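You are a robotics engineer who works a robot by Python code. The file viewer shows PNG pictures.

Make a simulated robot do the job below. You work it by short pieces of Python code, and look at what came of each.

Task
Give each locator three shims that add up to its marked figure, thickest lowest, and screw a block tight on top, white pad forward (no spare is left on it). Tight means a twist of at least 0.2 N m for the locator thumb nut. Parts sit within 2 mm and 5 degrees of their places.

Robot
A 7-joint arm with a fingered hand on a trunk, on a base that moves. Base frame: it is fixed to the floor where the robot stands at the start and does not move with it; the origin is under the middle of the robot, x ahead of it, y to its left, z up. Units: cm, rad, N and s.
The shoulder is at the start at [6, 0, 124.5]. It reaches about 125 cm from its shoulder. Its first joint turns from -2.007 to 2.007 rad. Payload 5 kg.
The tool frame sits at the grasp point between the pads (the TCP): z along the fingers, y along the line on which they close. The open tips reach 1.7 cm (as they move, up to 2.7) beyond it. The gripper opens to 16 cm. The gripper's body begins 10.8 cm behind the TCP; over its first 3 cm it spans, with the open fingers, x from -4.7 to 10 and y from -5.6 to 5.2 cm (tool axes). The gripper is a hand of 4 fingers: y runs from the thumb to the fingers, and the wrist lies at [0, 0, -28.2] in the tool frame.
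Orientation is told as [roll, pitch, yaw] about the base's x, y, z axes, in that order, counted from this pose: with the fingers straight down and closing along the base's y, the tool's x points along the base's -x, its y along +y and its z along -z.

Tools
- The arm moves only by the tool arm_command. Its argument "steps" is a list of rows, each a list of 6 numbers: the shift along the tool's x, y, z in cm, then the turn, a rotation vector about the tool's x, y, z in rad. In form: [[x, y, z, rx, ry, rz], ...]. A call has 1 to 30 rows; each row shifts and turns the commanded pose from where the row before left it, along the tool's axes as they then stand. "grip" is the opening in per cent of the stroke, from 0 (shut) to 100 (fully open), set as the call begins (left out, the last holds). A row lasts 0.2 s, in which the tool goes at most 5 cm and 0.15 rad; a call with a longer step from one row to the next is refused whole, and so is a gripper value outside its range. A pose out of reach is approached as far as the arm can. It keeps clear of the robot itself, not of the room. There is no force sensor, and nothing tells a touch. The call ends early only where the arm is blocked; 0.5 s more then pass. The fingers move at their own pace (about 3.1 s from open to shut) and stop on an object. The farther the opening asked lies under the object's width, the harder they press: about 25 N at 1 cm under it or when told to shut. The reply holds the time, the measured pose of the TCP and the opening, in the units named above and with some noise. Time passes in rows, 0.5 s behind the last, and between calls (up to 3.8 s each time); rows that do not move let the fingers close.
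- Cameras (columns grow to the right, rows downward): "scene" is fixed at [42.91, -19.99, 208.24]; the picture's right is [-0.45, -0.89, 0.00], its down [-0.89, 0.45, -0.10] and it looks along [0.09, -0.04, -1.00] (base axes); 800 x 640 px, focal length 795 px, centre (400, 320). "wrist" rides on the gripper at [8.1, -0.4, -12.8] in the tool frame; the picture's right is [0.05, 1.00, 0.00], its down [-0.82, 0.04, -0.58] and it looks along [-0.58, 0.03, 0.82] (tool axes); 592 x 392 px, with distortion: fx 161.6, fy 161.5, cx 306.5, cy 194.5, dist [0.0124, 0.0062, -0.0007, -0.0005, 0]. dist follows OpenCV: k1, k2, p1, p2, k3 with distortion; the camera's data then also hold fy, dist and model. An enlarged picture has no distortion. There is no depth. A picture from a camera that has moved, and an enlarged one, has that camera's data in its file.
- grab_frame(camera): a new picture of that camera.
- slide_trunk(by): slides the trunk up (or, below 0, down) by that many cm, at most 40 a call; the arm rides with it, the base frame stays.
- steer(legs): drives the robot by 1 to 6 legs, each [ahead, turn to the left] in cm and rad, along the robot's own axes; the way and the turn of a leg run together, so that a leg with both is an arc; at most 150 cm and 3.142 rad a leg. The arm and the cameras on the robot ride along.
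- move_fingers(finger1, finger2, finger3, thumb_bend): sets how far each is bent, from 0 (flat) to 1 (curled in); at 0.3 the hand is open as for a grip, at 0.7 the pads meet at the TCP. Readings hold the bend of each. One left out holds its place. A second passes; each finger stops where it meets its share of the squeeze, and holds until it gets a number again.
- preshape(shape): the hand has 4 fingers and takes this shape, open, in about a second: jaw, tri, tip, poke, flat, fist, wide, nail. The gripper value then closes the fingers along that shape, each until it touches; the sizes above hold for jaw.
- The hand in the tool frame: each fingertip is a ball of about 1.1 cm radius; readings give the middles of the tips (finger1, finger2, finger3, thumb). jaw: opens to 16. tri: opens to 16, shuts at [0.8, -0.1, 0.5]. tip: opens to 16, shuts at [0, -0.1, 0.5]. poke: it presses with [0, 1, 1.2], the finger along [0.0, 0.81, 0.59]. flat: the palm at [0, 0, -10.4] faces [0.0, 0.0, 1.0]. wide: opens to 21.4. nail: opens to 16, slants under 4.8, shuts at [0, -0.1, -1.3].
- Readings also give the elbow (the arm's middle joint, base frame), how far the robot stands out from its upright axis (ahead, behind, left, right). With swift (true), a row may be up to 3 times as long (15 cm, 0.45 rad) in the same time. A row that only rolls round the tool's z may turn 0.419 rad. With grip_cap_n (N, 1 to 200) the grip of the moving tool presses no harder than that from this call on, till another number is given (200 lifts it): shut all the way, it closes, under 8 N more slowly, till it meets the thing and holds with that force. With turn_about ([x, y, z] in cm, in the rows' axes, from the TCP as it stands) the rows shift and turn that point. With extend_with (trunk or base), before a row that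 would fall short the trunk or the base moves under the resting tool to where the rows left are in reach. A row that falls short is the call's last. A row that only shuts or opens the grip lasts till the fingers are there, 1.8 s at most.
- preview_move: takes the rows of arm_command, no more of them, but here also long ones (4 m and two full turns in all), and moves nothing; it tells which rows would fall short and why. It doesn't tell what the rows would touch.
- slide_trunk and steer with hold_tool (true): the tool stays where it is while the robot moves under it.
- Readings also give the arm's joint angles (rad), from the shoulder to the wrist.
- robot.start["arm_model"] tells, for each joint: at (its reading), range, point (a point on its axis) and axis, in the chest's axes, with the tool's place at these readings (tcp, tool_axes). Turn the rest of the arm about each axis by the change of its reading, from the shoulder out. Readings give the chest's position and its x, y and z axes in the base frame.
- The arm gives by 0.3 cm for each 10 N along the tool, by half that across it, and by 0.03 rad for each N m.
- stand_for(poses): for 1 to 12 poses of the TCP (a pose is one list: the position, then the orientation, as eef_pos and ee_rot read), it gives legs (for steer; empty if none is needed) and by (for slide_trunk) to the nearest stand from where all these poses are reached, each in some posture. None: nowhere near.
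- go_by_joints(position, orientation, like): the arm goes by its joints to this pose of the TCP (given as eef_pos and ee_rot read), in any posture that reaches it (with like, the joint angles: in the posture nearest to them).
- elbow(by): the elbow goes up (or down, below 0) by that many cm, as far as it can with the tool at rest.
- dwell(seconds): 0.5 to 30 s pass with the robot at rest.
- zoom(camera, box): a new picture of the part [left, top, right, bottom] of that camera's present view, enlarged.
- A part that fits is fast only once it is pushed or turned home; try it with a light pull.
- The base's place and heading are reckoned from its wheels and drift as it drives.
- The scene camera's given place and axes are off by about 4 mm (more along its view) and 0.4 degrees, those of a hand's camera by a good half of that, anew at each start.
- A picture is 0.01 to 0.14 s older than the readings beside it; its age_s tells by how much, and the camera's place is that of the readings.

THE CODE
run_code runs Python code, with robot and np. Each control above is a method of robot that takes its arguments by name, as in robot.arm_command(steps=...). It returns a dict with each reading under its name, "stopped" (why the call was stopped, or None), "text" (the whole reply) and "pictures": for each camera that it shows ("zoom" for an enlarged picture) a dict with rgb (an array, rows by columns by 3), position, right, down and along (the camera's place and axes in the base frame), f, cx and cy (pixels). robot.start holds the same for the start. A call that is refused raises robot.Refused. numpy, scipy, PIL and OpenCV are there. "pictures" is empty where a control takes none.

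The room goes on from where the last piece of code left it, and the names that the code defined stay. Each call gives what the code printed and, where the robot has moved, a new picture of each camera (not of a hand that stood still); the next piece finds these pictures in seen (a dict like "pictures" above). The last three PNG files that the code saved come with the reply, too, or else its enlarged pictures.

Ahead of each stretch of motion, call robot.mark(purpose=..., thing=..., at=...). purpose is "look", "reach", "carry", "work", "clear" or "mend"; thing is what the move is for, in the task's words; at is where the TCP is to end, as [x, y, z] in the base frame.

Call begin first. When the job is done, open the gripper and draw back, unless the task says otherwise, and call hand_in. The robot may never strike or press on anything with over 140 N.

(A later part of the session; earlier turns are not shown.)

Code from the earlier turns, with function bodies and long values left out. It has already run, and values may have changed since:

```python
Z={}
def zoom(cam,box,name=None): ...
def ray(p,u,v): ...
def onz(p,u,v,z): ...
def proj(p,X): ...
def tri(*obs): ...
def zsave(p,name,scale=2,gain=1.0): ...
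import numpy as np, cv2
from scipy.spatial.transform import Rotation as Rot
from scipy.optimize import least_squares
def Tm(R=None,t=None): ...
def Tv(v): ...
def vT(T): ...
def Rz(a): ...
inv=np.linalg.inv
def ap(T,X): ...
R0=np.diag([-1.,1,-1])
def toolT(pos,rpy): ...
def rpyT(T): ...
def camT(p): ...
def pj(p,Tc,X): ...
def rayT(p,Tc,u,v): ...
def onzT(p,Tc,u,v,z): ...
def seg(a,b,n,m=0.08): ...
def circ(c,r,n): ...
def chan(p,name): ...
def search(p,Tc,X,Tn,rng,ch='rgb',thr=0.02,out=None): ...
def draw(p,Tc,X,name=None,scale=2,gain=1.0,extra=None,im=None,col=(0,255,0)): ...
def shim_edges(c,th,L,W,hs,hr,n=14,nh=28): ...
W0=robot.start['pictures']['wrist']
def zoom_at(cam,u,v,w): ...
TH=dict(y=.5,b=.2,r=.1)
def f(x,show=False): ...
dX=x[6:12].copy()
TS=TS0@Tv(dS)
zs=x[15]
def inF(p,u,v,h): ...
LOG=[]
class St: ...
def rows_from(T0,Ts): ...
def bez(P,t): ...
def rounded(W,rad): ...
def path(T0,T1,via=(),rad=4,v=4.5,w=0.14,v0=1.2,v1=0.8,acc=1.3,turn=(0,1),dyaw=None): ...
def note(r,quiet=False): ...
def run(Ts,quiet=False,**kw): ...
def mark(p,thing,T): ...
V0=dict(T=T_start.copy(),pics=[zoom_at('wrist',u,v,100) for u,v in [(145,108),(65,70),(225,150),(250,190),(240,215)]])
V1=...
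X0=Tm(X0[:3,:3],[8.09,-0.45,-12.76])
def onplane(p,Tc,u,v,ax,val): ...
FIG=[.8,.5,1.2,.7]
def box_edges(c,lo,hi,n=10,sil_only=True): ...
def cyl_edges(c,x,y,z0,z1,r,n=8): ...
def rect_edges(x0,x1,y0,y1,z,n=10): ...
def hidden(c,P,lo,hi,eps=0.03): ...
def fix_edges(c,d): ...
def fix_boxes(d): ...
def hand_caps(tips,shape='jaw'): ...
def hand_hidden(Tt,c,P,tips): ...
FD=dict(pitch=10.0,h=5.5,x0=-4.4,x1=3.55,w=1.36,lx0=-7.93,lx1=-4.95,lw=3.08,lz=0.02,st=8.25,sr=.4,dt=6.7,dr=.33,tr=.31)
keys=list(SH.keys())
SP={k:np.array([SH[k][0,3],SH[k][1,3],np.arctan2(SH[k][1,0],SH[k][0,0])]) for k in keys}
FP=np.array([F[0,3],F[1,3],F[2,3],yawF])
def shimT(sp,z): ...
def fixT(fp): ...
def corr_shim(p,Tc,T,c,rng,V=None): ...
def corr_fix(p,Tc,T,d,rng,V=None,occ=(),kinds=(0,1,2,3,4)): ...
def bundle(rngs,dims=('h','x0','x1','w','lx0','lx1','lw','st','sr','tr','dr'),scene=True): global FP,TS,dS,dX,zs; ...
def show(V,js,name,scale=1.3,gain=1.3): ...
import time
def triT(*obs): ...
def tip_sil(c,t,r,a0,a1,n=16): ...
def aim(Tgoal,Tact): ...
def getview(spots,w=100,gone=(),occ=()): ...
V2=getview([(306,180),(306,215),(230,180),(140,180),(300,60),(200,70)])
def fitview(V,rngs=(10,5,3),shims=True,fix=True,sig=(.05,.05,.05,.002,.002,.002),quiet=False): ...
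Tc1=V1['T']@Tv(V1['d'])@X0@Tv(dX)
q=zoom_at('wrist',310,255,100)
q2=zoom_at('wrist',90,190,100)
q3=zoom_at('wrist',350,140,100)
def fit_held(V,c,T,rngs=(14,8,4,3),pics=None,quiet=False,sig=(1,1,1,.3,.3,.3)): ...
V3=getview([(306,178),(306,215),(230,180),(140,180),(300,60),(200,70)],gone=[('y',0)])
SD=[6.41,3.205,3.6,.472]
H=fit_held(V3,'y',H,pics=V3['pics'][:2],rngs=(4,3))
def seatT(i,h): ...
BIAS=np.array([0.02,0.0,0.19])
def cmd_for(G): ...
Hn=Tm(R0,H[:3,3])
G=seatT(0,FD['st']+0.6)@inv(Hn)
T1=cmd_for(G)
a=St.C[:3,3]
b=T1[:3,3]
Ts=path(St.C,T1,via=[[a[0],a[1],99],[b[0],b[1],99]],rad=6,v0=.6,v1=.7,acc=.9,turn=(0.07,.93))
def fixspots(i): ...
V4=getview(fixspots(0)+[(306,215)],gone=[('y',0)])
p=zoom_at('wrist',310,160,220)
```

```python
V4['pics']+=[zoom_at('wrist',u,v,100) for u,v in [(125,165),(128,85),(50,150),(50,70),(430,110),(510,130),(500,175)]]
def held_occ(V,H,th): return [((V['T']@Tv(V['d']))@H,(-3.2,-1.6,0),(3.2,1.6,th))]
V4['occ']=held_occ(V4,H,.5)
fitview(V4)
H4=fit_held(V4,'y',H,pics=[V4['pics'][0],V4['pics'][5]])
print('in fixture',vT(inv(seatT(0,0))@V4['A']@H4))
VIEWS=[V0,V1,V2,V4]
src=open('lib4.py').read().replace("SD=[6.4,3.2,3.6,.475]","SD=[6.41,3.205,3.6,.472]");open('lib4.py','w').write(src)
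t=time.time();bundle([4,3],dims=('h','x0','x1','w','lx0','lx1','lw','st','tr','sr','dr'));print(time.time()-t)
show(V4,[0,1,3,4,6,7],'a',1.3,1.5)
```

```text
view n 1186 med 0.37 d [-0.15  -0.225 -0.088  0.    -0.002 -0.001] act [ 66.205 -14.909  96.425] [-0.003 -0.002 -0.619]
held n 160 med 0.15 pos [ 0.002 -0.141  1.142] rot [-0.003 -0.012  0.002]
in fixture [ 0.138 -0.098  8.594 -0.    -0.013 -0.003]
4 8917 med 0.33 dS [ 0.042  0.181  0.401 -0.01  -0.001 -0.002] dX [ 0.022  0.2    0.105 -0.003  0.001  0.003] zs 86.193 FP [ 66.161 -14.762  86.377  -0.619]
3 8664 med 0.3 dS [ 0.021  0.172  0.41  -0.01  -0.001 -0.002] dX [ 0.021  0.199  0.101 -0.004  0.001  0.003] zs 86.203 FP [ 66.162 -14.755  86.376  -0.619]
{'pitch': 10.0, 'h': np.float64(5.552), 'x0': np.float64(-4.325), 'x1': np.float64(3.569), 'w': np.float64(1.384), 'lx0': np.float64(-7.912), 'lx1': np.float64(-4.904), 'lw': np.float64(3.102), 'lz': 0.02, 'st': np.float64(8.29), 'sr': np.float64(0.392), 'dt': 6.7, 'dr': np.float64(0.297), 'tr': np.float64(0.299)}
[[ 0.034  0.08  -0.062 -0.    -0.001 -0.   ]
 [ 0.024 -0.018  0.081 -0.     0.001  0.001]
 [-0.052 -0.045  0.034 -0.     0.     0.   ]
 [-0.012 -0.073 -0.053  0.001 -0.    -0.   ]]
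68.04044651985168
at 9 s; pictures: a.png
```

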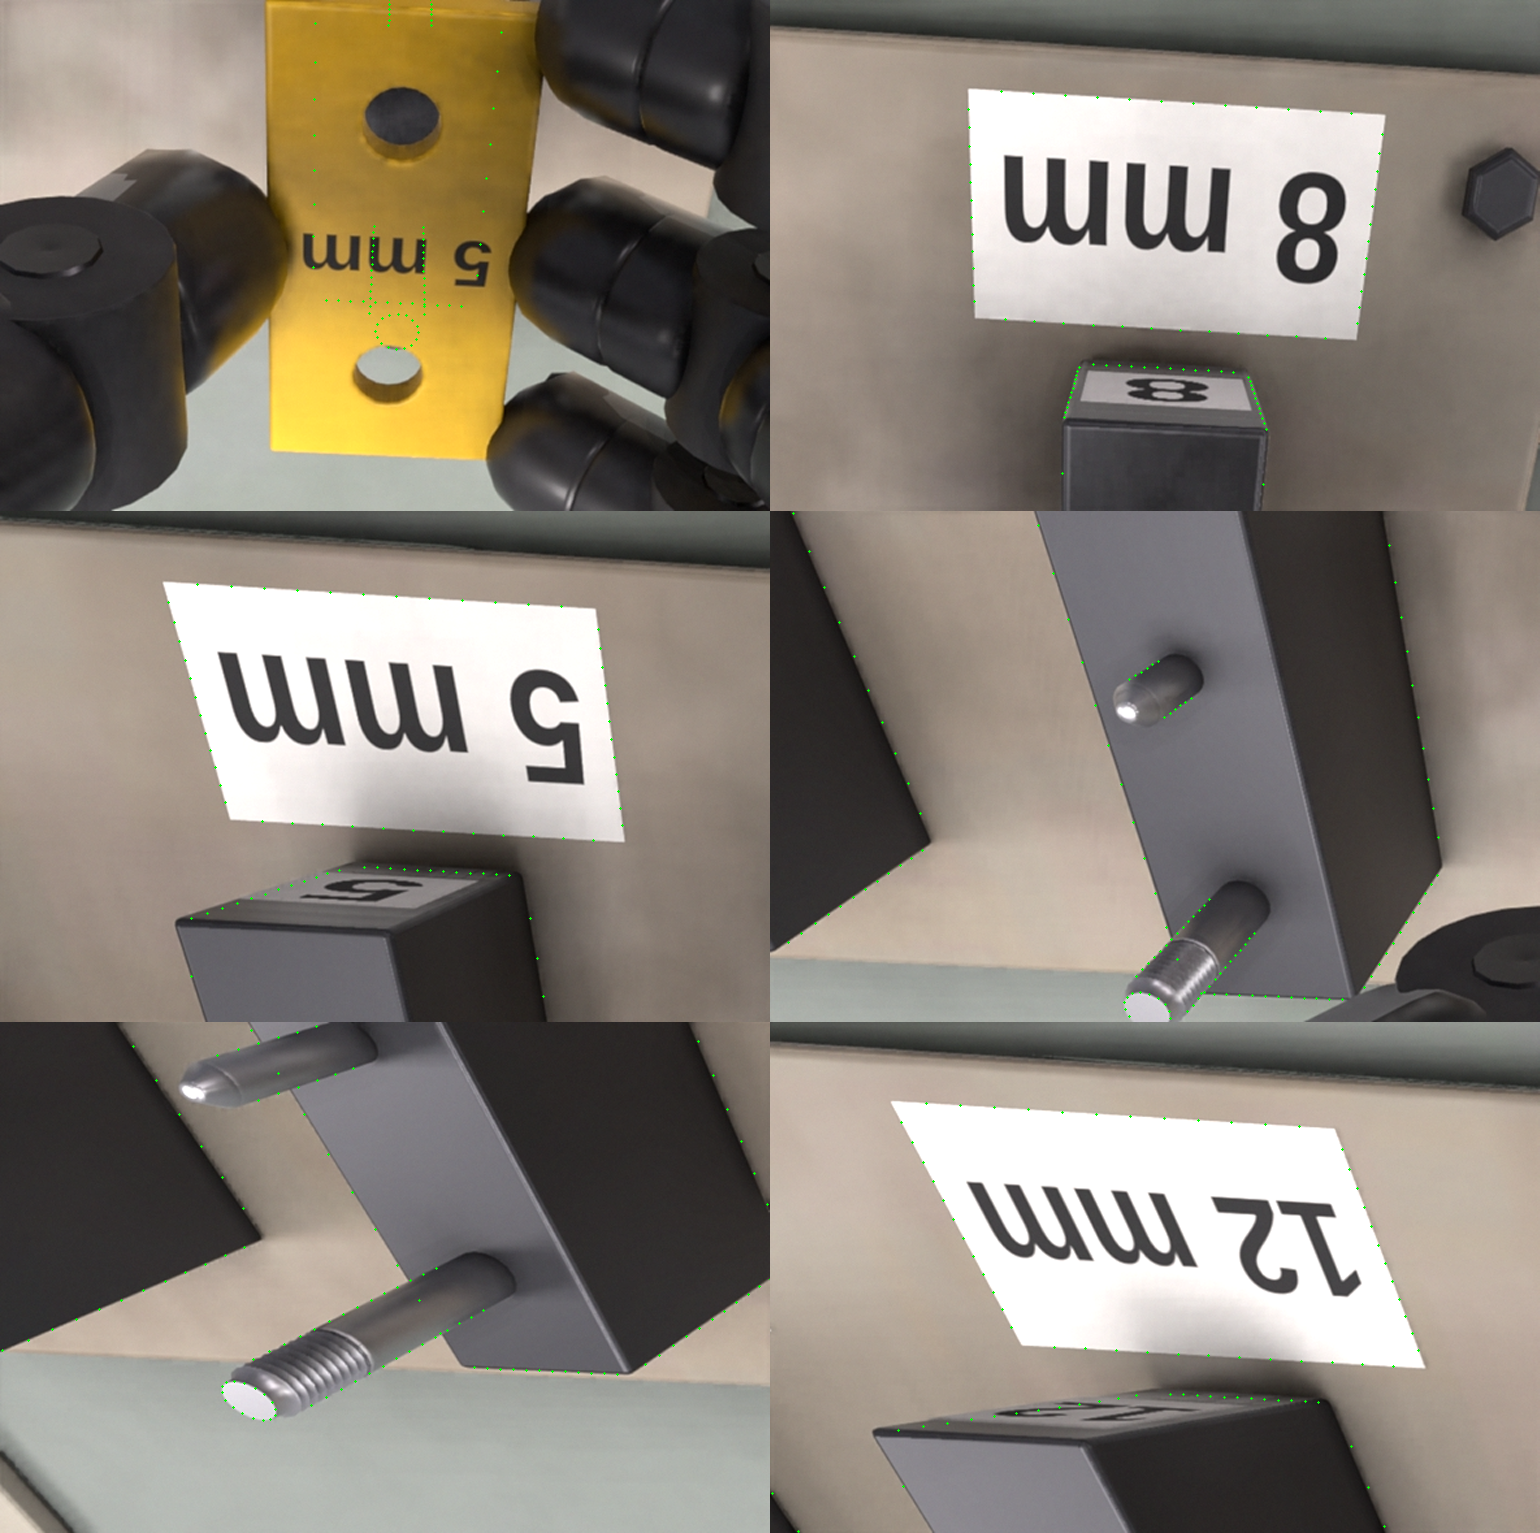

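```python
src=open('lib.py').read().replace("c=((r+g)/2-b)/s*3","c=((r+g)/2-b)/120").replace("c=(b-(r+g)/2)/s*3","c=(b-(r+g)/2)/120").replace("c=(r-(b+g)/2)/s*3","c=(r-(b+g)/2)/120").replace("k='_'+name","k='__'+name")
open('lib.py','w').write(src);exec(src)
src=open('lib4.py').read().replace("rng,c,0.08,O@","rng,c,0.03,O@").replace("SD=[6.41,3.205,3.6,.472]","SD=[6.4,3.2,3.6,.475]");open('lib4.py','w').write(src);exec(src)
Ha=fit_held(V2,'y',H,pics=V2['pics'][:2],rngs=(14,8,4,3));fitview(V2);print(vT(inv(shimT(SP['y',0],zs))@V2['A']@Ha))
Hb=fit_held(V3,'y',H,pics=V3['pics'][:2],rngs=(14,8,4,3))
Hc=fit_held(V4,'y',H,pics=[V4['pics'][0],V4['pics'][5]],rngs=(14,8,4,3))
p=zoom_at('wrist',305,176,105);Xc=X0@Tv(dX)
Hd=fit_held(V4,'y',H,pics=[p],rngs=(14,8,4,3))
X=np.vstack([rect_edges(-3.2,3.2,-1.6,1.6,z,20)[0] for z in (0,.5)]+[circ((x,0,z),.475,24)[0] for x in (-1.8,1.8) for z in (0,.5)])
draw(p,Xc,ap(Hd,X),'a',3,1.5)
draw(V3['pics'][0],Xc,ap(Hb,X),'b',3,1.1)
zsave(V4['pics'][10],'c',2,1.3)
```

```text
held n 183 med 0.16 pos [-0.151 -0.069  1.327] rot [-0.     0.    -0.001]
view n 510 med 0.38 d [-0.058 -0.038  0.031  0.     0.001  0.001] act [69.928  0.04  87.48 ] [-0.    -0.002  0.952]
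[ 0.03   0.004 -0.05   0.    -0.001  0.   ]
held n 178 med 0.29 pos [-0.105 -0.211  1.322] rot [ 0.    -0.002 -0.   ]
held n 169 med 0.23 pos [-0.142 -0.146  1.393] rot [-0.006 -0.016  0.002]
held n 121 med 0.28 pos [-0.133 -0.145  1.402] rot [-0.007 -0.026  0.002]
at 9 s; pictures: a.png, b.png, c.png
```

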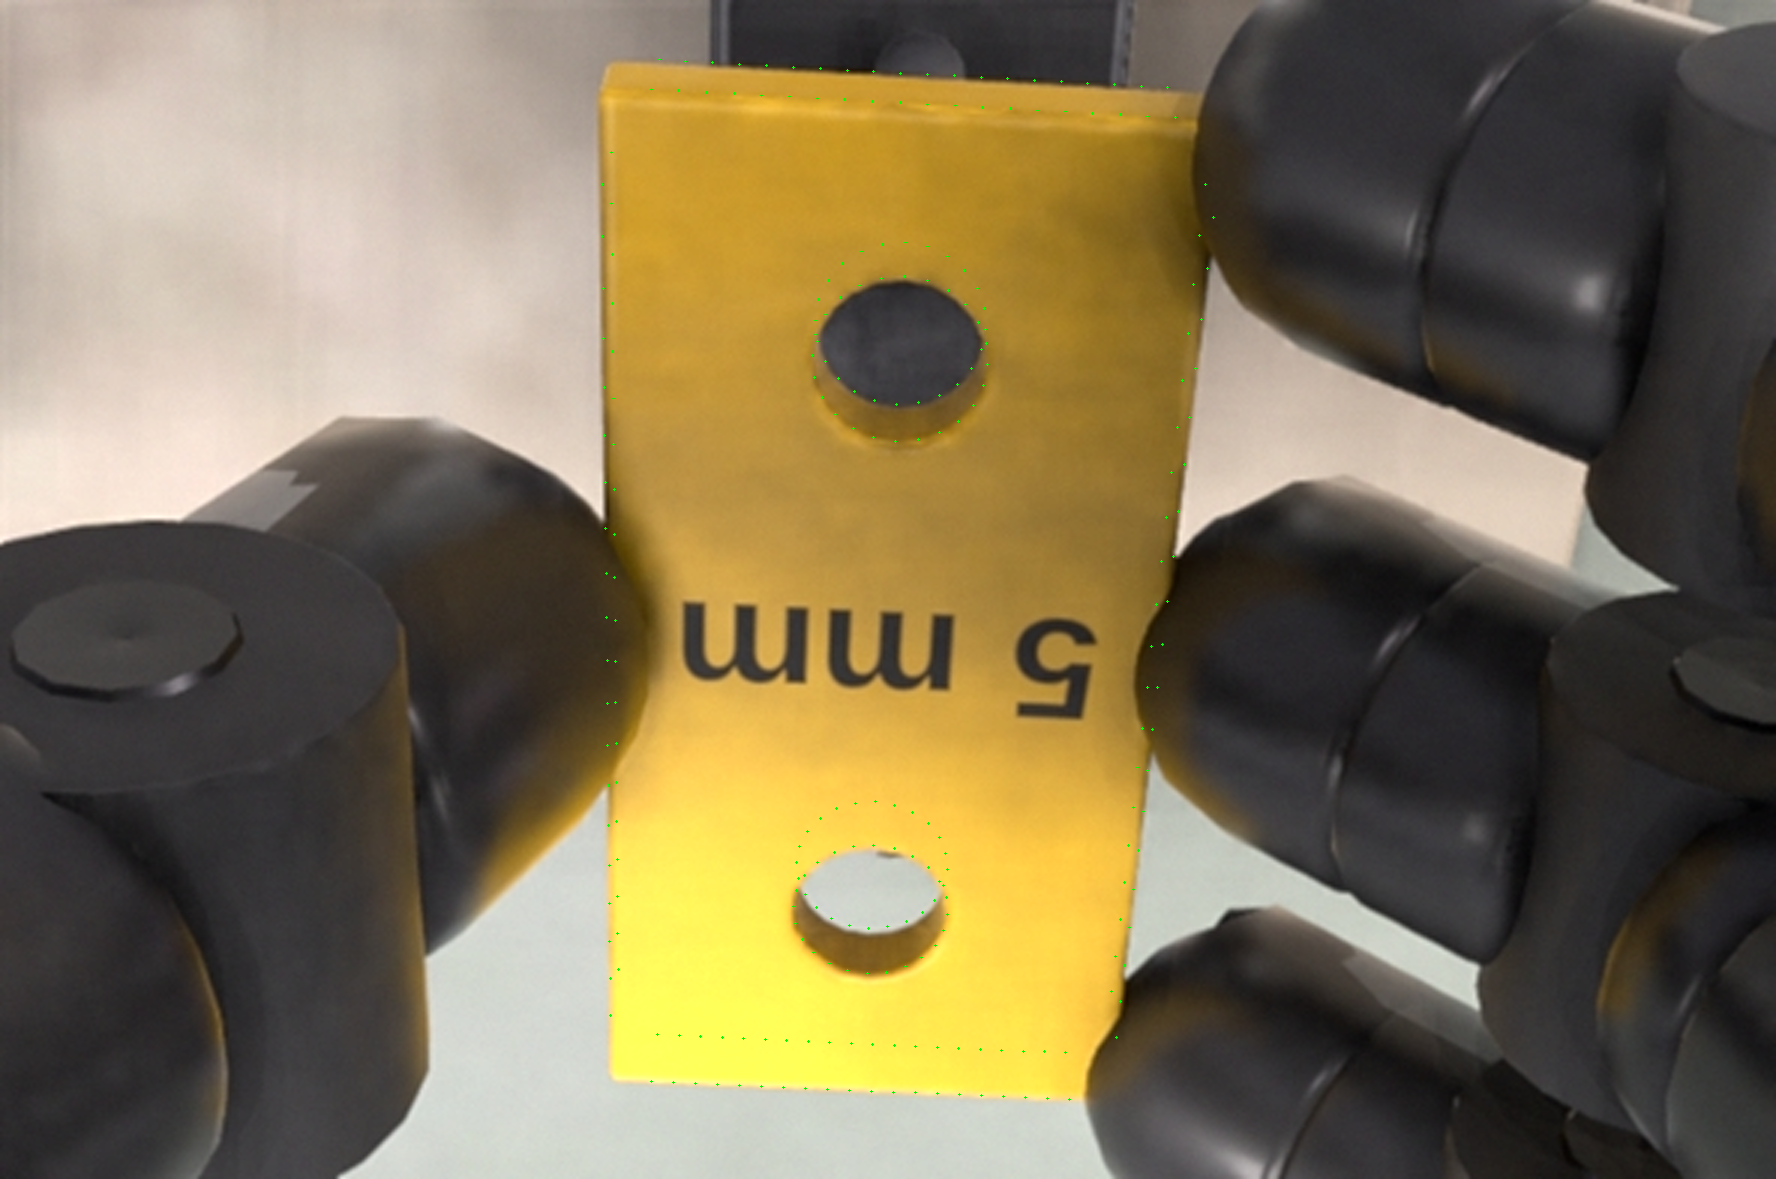

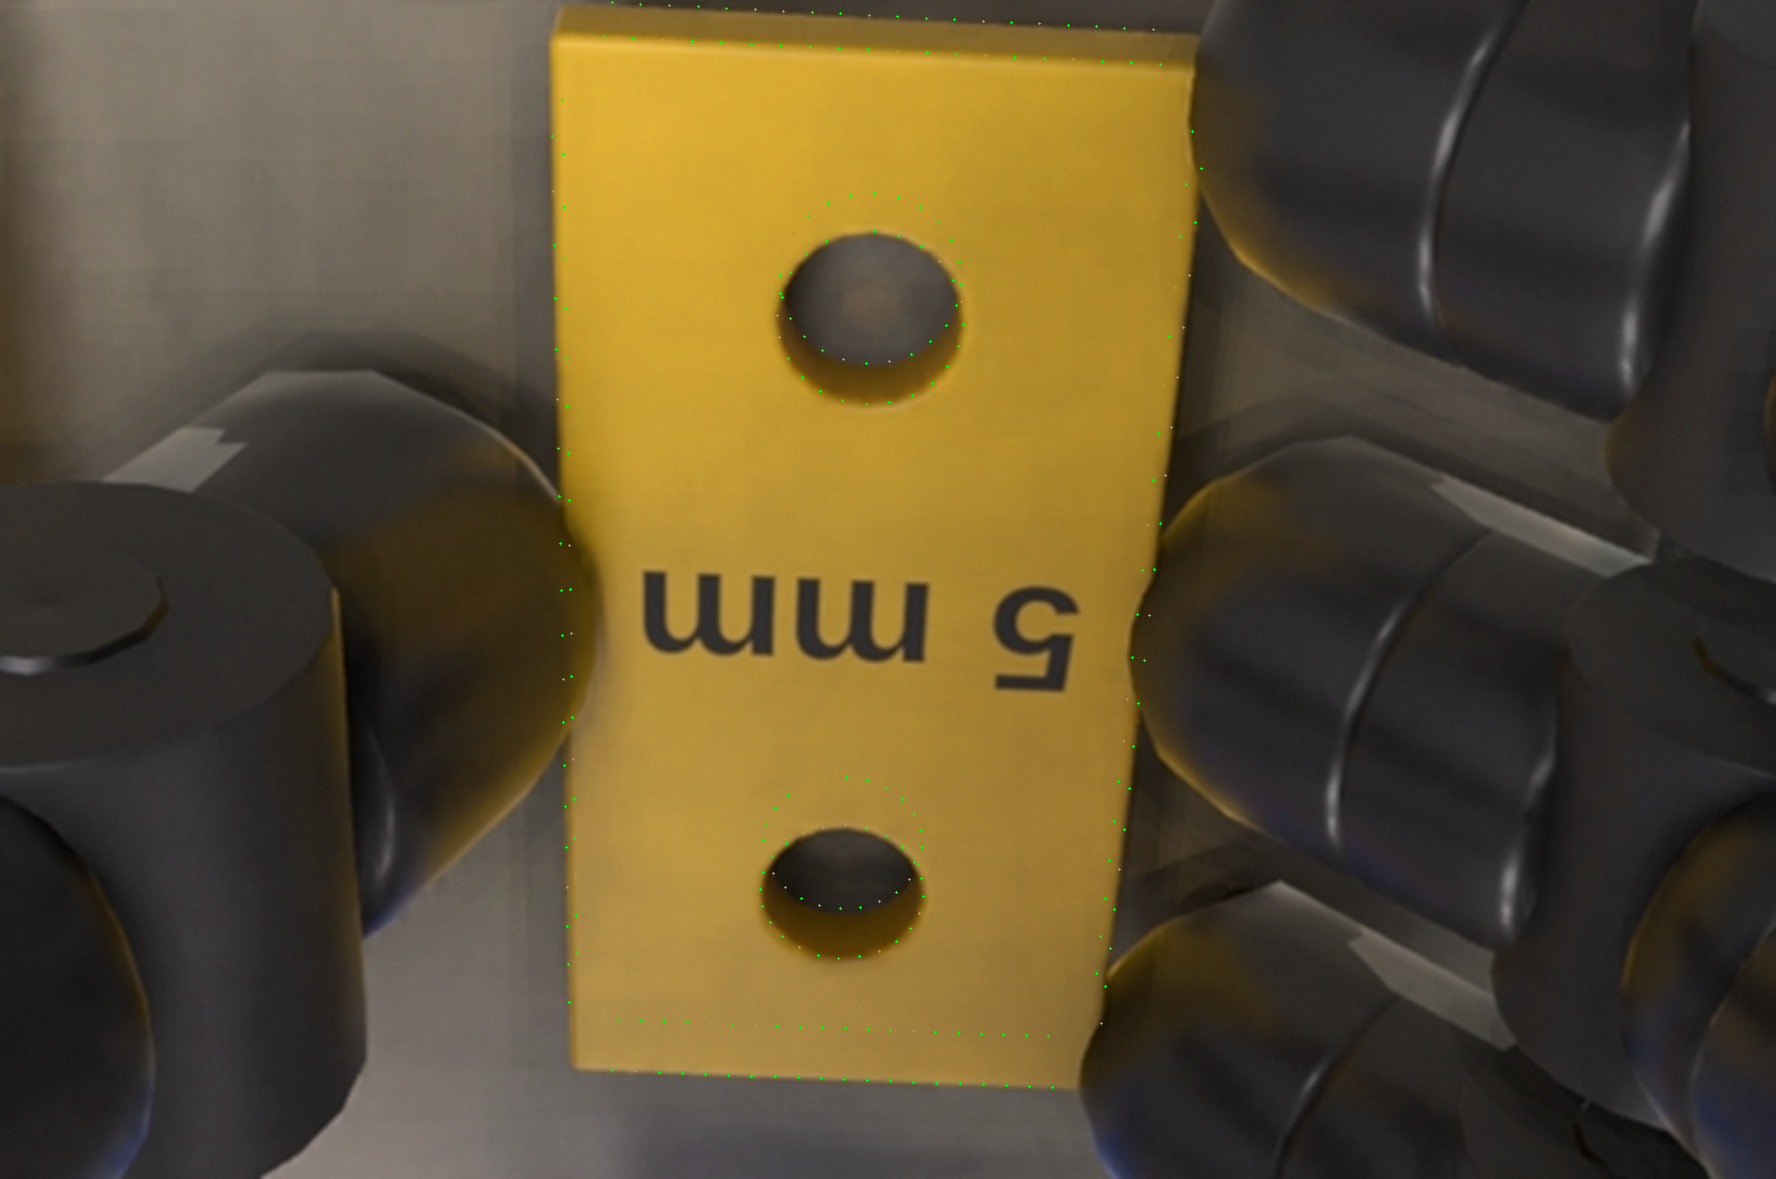

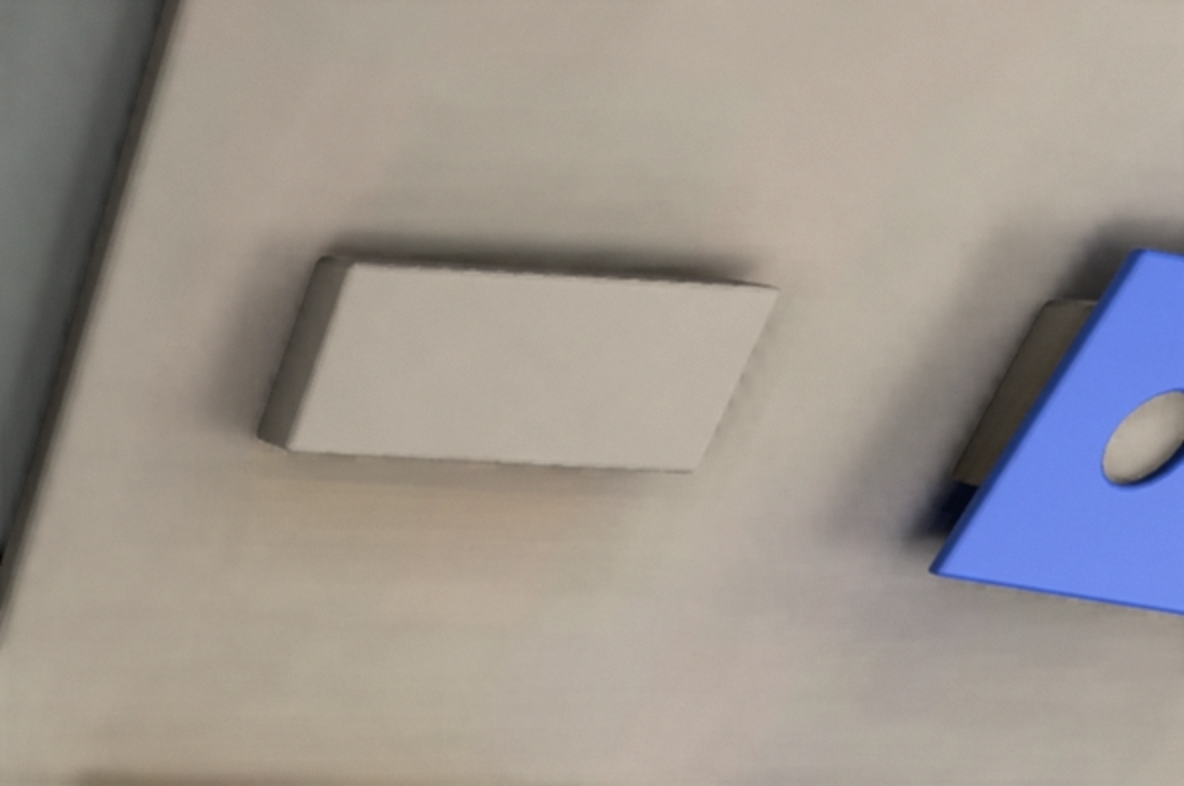

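```python
fitview(V4);p=V4['pics'][10]
for top,bot in [((290,450),(258,436)),((355,264),(322,257))]:
    Xt=onzT(p,V4['Tc'],top[0]/2,top[1]/2,zs);o,d=rayT(p,V4['Tc'],bot[0]/2,bot[1]/2)
    t=(Xt[:2]-o[:2])@d[:2]/(d[:2]@d[:2]);print(ap(inv(fixT(FP)),Xt),'rest h',zs-(o+t*d)[2],np.linalg.norm((o+t*d-Xt)[:2]))
print(ap(inv(fixT(FP)),onzT(p,V4['Tc'],779/2,288/2,zs)),ap(inv(fixT(FP)),onzT(p,V4['Tc'],694/2,471/2,zs)))
for l in LOG: print(l['C'][:3,3],l['T'][:3,3])
for V in (V1,V2,V3,V4): print(V['T'][:3,3],V['d'][:3])
```

```text
view n 1287 med 0.31 d [-0.008 -0.069 -0.051  0.001 -0.    -0.001] act [ 66.181 -14.7    96.387] [-0.004  0.    -0.619]
[-4.634 12.26  -0.173] rest h 0.7643539430996071 0.014426737292164314
[-6.395 12.238 -0.173] rest h 0.691688295348996 0.0005645715093575562
[-6.408 16.74  -0.173] [-4.655 16.76  -0.173]
[70.084  0.006 93.   ] [70.07 -0.03 93.16]
[69.843  0.094 87.1  ] [69.93  0.05 87.48]
[69.843  0.094 87.27 ] [69.97  0.08 87.48]
[ 66.256 -14.773  96.329] [ 66.19 -14.77  96.35]
[70.137 -0.044 93.17 ] [ 0.024 -0.018  0.081]
[69.863  0.014 87.51 ] [-0.058 -0.038  0.031]
[69.898  0.049 87.509] [-0.061 -0.04   0.008]
[ 66.214 -14.639  96.337] [-0.008 -0.069 -0.051]
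at 9 s; pictures: none, as the robot has not moved
```

```python
H=Hc
rel=inv(seatT(0,0))@V4['A']@H;print('now',vT(rel))
def goal_cmd(V,H,Tg,level=0.5):
    e=Rot.from_matrix(H[:3,:3]@R0.T).as_rotvec();e[:2]*=level
    Hn=Tm(Rot.from_rotvec(e).as_matrix()@R0,H[:3,3]);return aim(Tg@inv(Hn),V['A'])
z0=vT(rel)[2]
Ts=[goal_cmd(V4,H,seatT(0,z)) for z in (z0-.03,z0-.1,z0-.35,z0-.7,z0-1.0,z0-1.2)]
print(np.array(rows_from(St.C,Ts)))
mark('carry','5 mm shim',Ts[-1])
run(Ts)
def look_place(i,c,H,gone,show=True):
    V=getview(fixspots(i)[1:],gone=gone);p=zoom_at('wrist',*pj(V['pw'],X0@Tv(dX),H[:3,3])[0]+[0,-4],116)
    H=fit_held(V,c,H,pics=[p],sig=(1,1,1,.02,.02,.1))
    V['pics'].append(p);V['occ']=held_occ(V,H,TH[c]);V['d']=DL.copy();fitview(V,sig=(.2,.2,.2,.003,.003,.003))
    rel=inv(seatT(i,0))@V['A']@H;print('in fixture',vT(rel))
    if show:
        im=draw(p,X0@Tv(dX),ap(H,shim_edges(ap(inv(H),X0[:3,3]),TH[c],*SD)[0]),None,2,1.5)
        draw(p,V['Tc'],ap(fixT(FP),fix_edges(ap(inv(fixT(FP)),V['Tc'][:3,3]),FD)[0]),'a',2,im=im,col=(255,0,255))
    return V,H,rel
DL=V4['d'].copy();GONE=[('y',0)]
V5,H,rel=look_place(0,'y',H,GONE)
```

```text
now [ 0.125 -0.097  8.619  0.002 -0.016 -0.002]
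[[ 0.114  0.095  0.029 -0.001  0.008 -0.002]
 [-0.001 -0.     0.07  -0.    -0.     0.   ]
 [-0.002 -0.     0.25  -0.    -0.     0.   ]
 [-0.003 -0.     0.35  -0.    -0.     0.   ]
 [-0.002 -0.     0.3   -0.    -0.     0.   ]
 [-0.002 -0.     0.2   -0.    -0.     0.   ]]
t 10.3 pos [66.23, -14.75, 95.19] [0.001, 0.009, -0.618] err [-0.079 -0.092 -0.061 -0.     0.001  0.002] w 2.77 stopped None 
  tips [[3.0, 2.32, 0.61], [-0.04, 2.28, 0.57], [-3.01, 2.28, 0.59], [-0.01, -2.81, 0.35]] q [0.253, 0.679, 0.014, 1.92, -0.005, 0.55, -1.19]
held n 113 med 0.28 pos [-0.127 -0.171  1.401] rot [-0.01  -0.017 -0.002]
view n 305 med 0.32 d [ 0.031 -0.016  0.078 -0.001  0.002 -0.001] act [ 66.262 -14.536  95.18 ] [ 0.004  0.01  -0.618]
in fixture [ 0.067  0.07   7.401  0.014 -0.007  0.003]
at 10 s; pictures: scene, wrist, a.png
```

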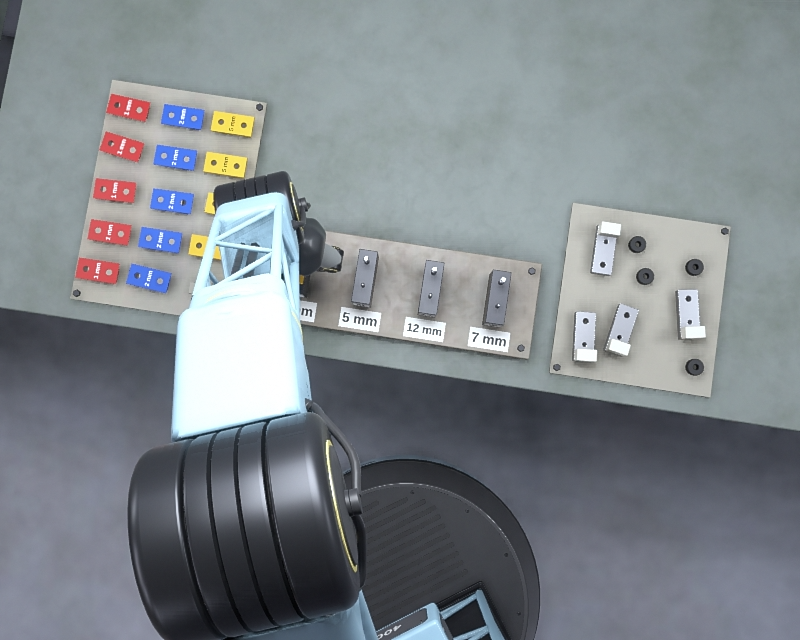

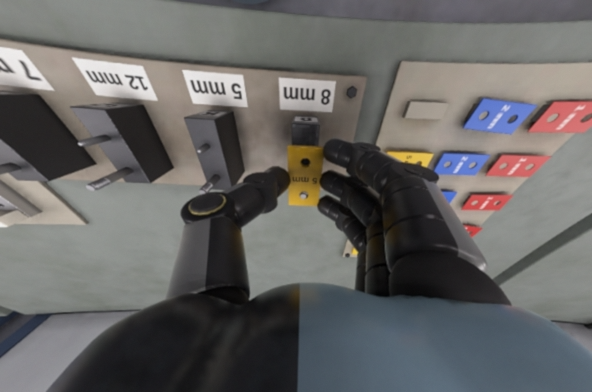

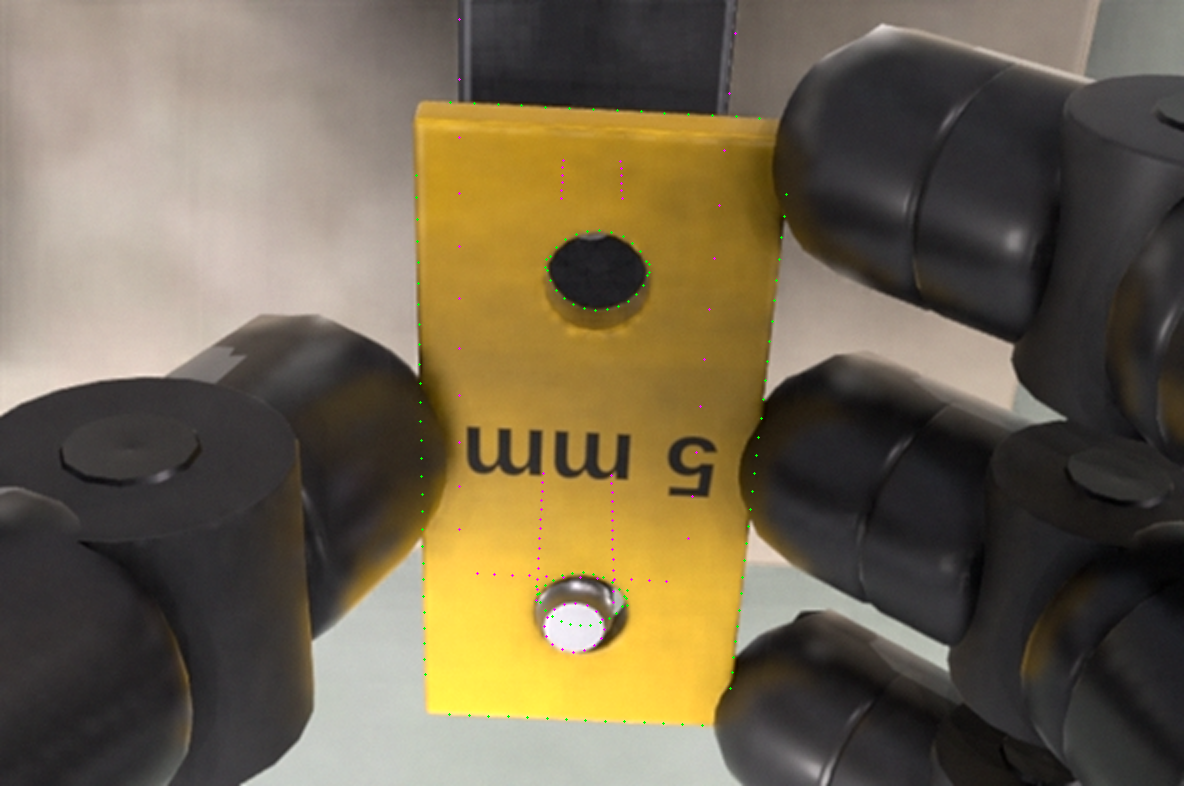

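```python
def shiftF(T,d): return Tm(t=fixT(FP)[:3,:3]@np.array(d,float))@T
e=vT(rel);dz=(FD['h']-FIG[0])-e[2]
Ts=[shiftF(St.C,[-e[0]*.7*min(1,s*3),-e[1]*.7*min(1,s*3),dz*s]) for s in (.15,.4,.68,.9,1.0)]
mark('carry','5 mm shim',Ts[-1])
run(Ts)
V6,H,rel=look_place(0,'y',H,GONE)
```

```text
t 11.5 pos [66.21, -14.58, 92.5] [0.001, 0.009, -0.618] err [-0.012  0.084 -0.019 -0.     0.001  0.002] w 2.76 stopped None 
  tips [[3.0, 2.32, 0.61], [-0.04, 2.28, 0.57], [-3.05, 2.38, 0.58], [-0.02, -2.68, 0.36]] q [0.253, 0.723, 0.016, 1.918, -0.009, 0.51, -1.187]
held n 99 med 0.44 pos [-0.077 -0.178  1.186] rot [-0.004 -0.053 -0.007]
view n 274 med 0.35 d [ 0.078 -0.051  0.044  0.     0.002  0.001] act [ 66.206 -14.521  92.572] [ 0.003  0.011 -0.619]
in fixture [-0.036  0.041  5.009  0.007 -0.042  0.008]
at 11 s; pictures: scene, wrist, a.png
```

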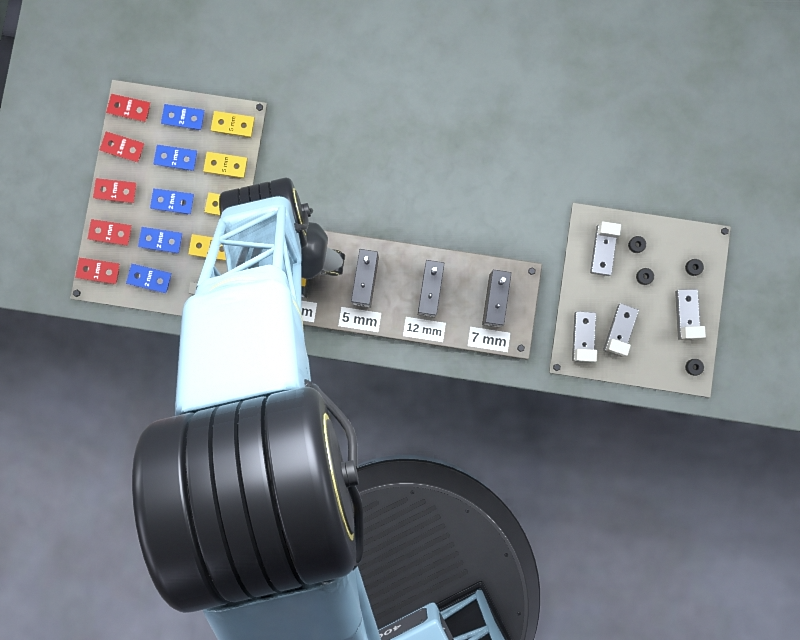

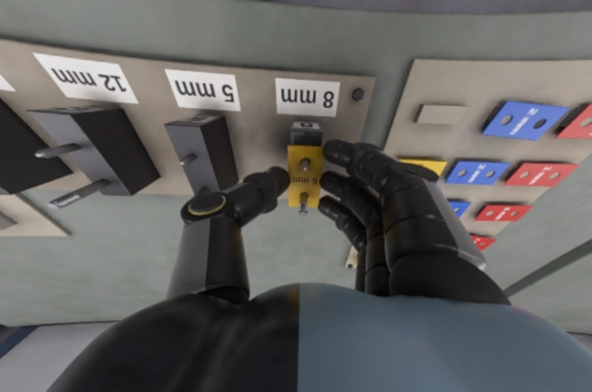

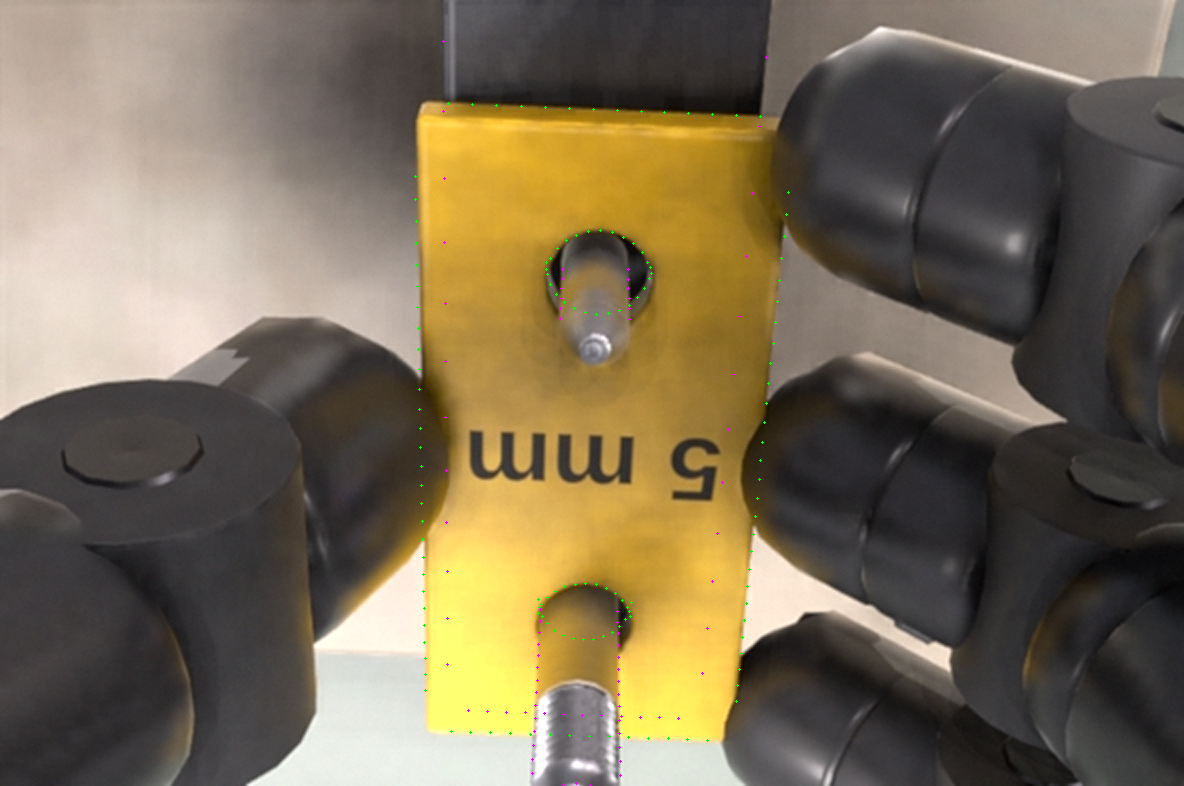

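```python
T1=shiftF(St.C,[0,0,-0.12])
mark('clear','5 mm shim',shiftF(T1,[0,0,6]))
run([T1,T1],grip=25)
V7,H7,rel=look_place(0,'y',inv(V6['A'])@seatT(0,4.75)@Tm(t=[0,0,.1]),GONE)
```

```text
t 12.3 pos [66.17, -14.69, 92.44] [0.003, 0.009, -0.618] err [-0.043 -0.029 -0.08  -0.002  0.001  0.002] w 3.14 stopped None 
  tips [[2.97, 2.5, 0.67], [-0.04, 2.72, 0.64], [-3.03, 2.63, 0.68], [0.01, -3.03, 0.34]] q [0.255, 0.724, 0.016, 1.92, -0.009, 0.506, -1.189]
held n 117 med 0.38 pos [-0.101 -0.159  1.368] rot [ 0.003 -0.018 -0.009]
view n 270 med 0.31 d [ 0.067  0.097  0.045 -0.001  0.002 -0.   ] act [ 66.175 -14.596  92.424] [ 0.003  0.011 -0.618]
in fixture [ 0.005 -0.018  4.678  0.    -0.007  0.009]
at 12 s; pictures: scene, wrist, a.png
```

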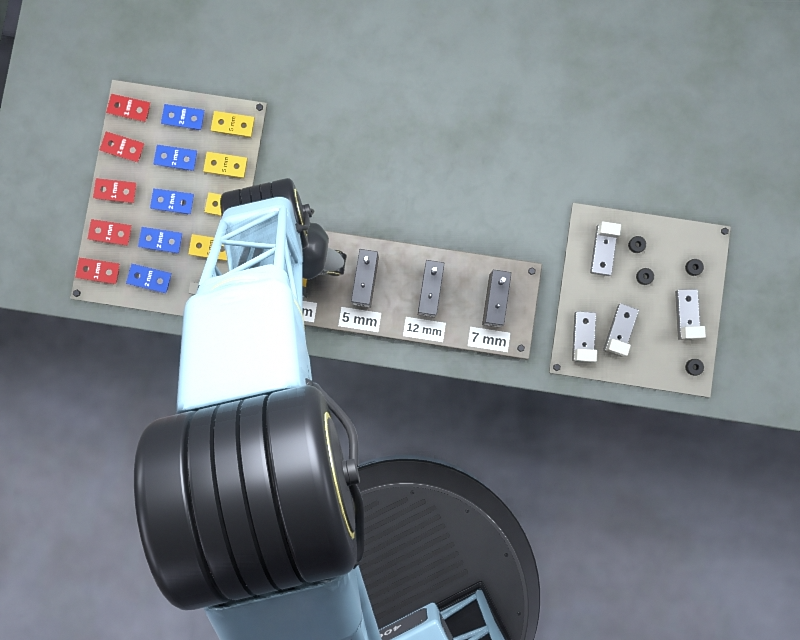

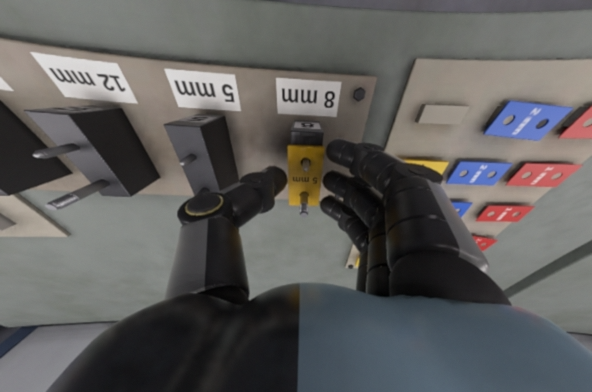

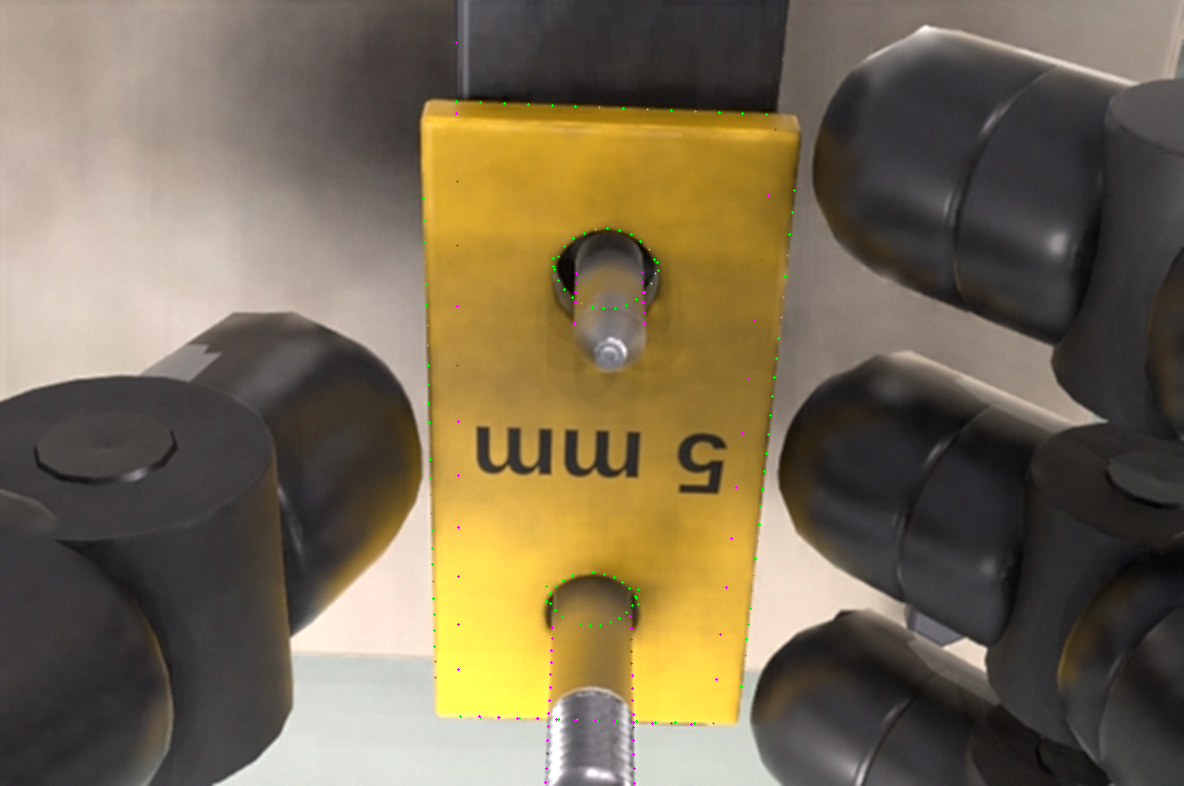

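```python
BIAS=np.array([0.0,0.0,0.08])
def to_pick(k,z,yoff=0.1,xoff=0.0,top=99.5,grip=25,thing='shim',wait=1):
    sp=SP[k];G=toolT([sp[0],sp[1],z],[0,0,sp[2]])@Tm(t=[xoff,yoff,0]);T1=cmd_for(G)
    a=St.C[:3,3];b=T1[:3,3];Lh=np.linalg.norm((a-b)[:2]);up=top-a[2];dn=top-b[2];tot=up+Lh+dn
    Ts=path(St.C,T1,via=[[a[0],a[1],top],[b[0],b[1],top]],rad=[min(6,up-3.5) if up>5.5 else 2,7],v0=.9,v1=.45,acc=.8,turn=((up-2.5)/tot,1-2.5/tot))
    mark('reach',thing,T1);print('rows',len(Ts))
    return run([St.C]*wait+Ts,grip=grip)
def look_pick(k,gone,name='a'):
    V=getview([(306,178),(306,225),(230,185),(150,185),(306,90),(400,100),(210,90)],gone=gone);V['d']=DP.copy()
    fitview(V,sig=(.2,.2,.2,.003,.003,.003));H=inv(V['A'])@shimT(SP[k],zs)
    p=zoom_at('wrist',308,180,140);H2=fit_held(V,k[0],H,pics=[p],sig=(.5,.5,.03,.003,.003,.1))
    draw(p,X0@Tv(dX),ap(H2,shim_edges(ap(inv(H2),X0[:3,3]),TH[k[0]],*SD)[0]),name,2,1.5)
    return V,H2
DP=V2['d'].copy()
to_pick(('y',1),87.4,xoff=-0.05,thing='5 mm shim')
V8,H=look_pick(('y',1),GONE)
```

```text
rows 16
t 16.4 pos [75.43, -3.5, 87.44] [-0.001, 0.003, 0.957] err [ 0.009 -0.038 -0.12   0.001  0.003 -0.003] w 3.87 stopped None 
  tips [[2.96, 3.0, 0.61], [-0.08, 3.09, 0.73], [-3.01, 2.98, 0.65], [-0.01, -3.34, 0.42]] q [0.29, 0.923, 0.333, 1.695, -0.48, 0.607, -2.204]
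view n 595 med 0.42 d [ 0.059 -0.039  0.046  0.001  0.002  0.   ] act [75.386 -3.503 87.477] [-0.002  0.005  0.954]
held n 138 med 0.32 pos [-0.006 -0.098  1.287] rot [-0.002 -0.005  0.002]
at 16 s; pictures: scene, wrist, a.png
```

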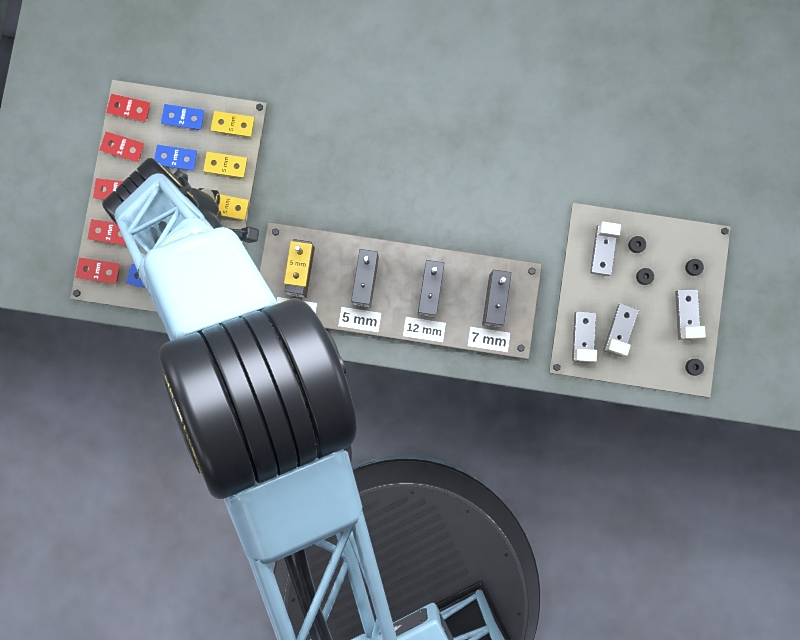

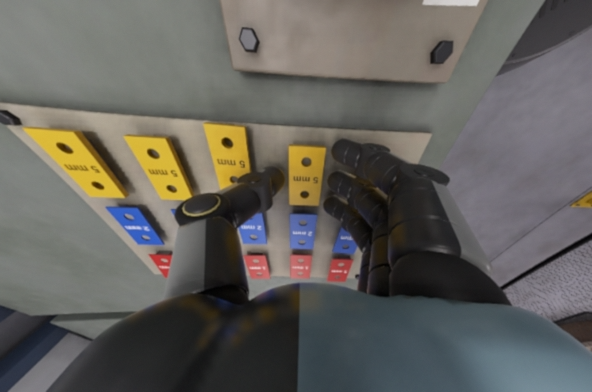

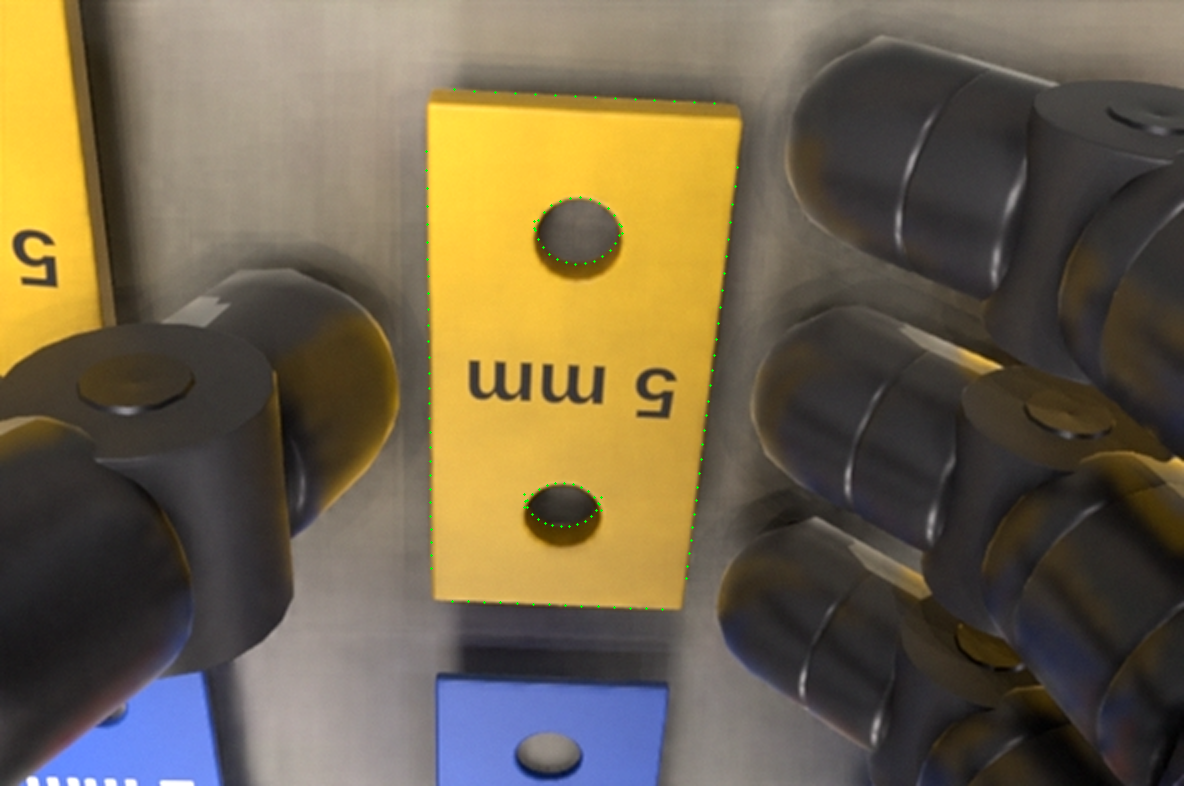

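```python
def close_on(thing,grip=10,cap=12,up=0.05):
    T1=Tm(t=[0,0,up])@St.C;mark('reach',thing,T1);return run([T1,T1],grip=grip,grip_cap_n=cap)
def to_place(i,H,thing,gap=0.45,top=99.5,level=0.0):
    e=Rot.from_matrix(H[:3,:3]@R0.T).as_rotvec();e[:2]*=level
    Hn=Tm(Rot.from_rotvec(e).as_matrix()@R0,H[:3,3])
    T1=cmd_for(seatT(i,FD['st']+gap)@inv(Hn))
    a=St.C[:3,3];b=T1[:3,3];Lh=np.linalg.norm((a-b)[:2]);up=top-a[2];dn=top-b[2];tot=up+Lh+dn
    Ts=path(St.C,T1,via=[[a[0],a[1],top],[b[0],b[1],top]],rad=[6,5],v0=.6,v1=.5,acc=.8,turn=(2.5/tot,1-2/tot))
    mark('carry',thing,T1);print('rows',len(Ts));return run(Ts)
def held_now(c,H,name=None):
    p=zoom_at('wrist',*pj(W0,X0@Tv(dX),H[:3,3])[0]+[0,-4],116);H=fit_held(None,c,H,pics=[p],sig=(1,1,1,.02,.02,.1))
    if name: draw(p,X0@Tv(dX),ap(H,shim_edges(ap(inv(H),X0[:3,3]),TH[c],*SD)[0]),name,2,1.5)
    return H
close_on('5 mm shim');GONE.append(('y',1))
H=held_now('y',H)
assert 2.4<St.r['width']<3.2
to_place(2,H@Tm(t=[0,0,-.06]),'5 mm shim')
V9,H,rel=look_place(2,'y',H,GONE)
```

```text
t 17.3 pos [75.47, -3.5, 87.44] [-0.005, 0.004, 0.956] err [-0.014 -0.07  -0.07   0.005  0.004 -0.002] w 2.72 stopped None 
  tips [[2.96, 2.52, 0.7], [0.0, 2.37, 0.66], [-2.91, 2.34, 0.61], [-0.06, -2.7, 0.36]] q [0.29, 0.922, 0.332, 1.696, -0.482, 0.606, -2.203]
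held n 129 med 0.3 pos [-0.008 -0.095  1.339] rot [-0.    -0.011  0.013]
rows 17
t 21.3 pos [54.54, -31.11, 96.53] [-0.001, 0.002, -0.606] err [-0.033 -0.16  -0.095  0.001  0.002 -0.   ] w 2.76 stopped None 
  tips [[2.92, 2.45, 0.63], [0.02, 2.44, 0.66], [-2.91, 2.34, 0.61], [-0.04, -2.66, 0.42]] q [0.585, 0.604, 0.019, 2.039, -0.023, 0.501, -1.513]
held n 121 med 0.29 pos [-0.038 -0.074  1.394] rot [-0.007 -0.018  0.01 ]
view n 369 med 0.21 d [-0.011 -0.047  0.165  0.002  0.001  0.002] act [ 54.662 -30.916  96.465] [-0.     0.002 -0.606]
in fixture [ 0.047  0.09   8.695  0.007 -0.016  0.003]
at 21 s; pictures: scene, wrist, a.png
```

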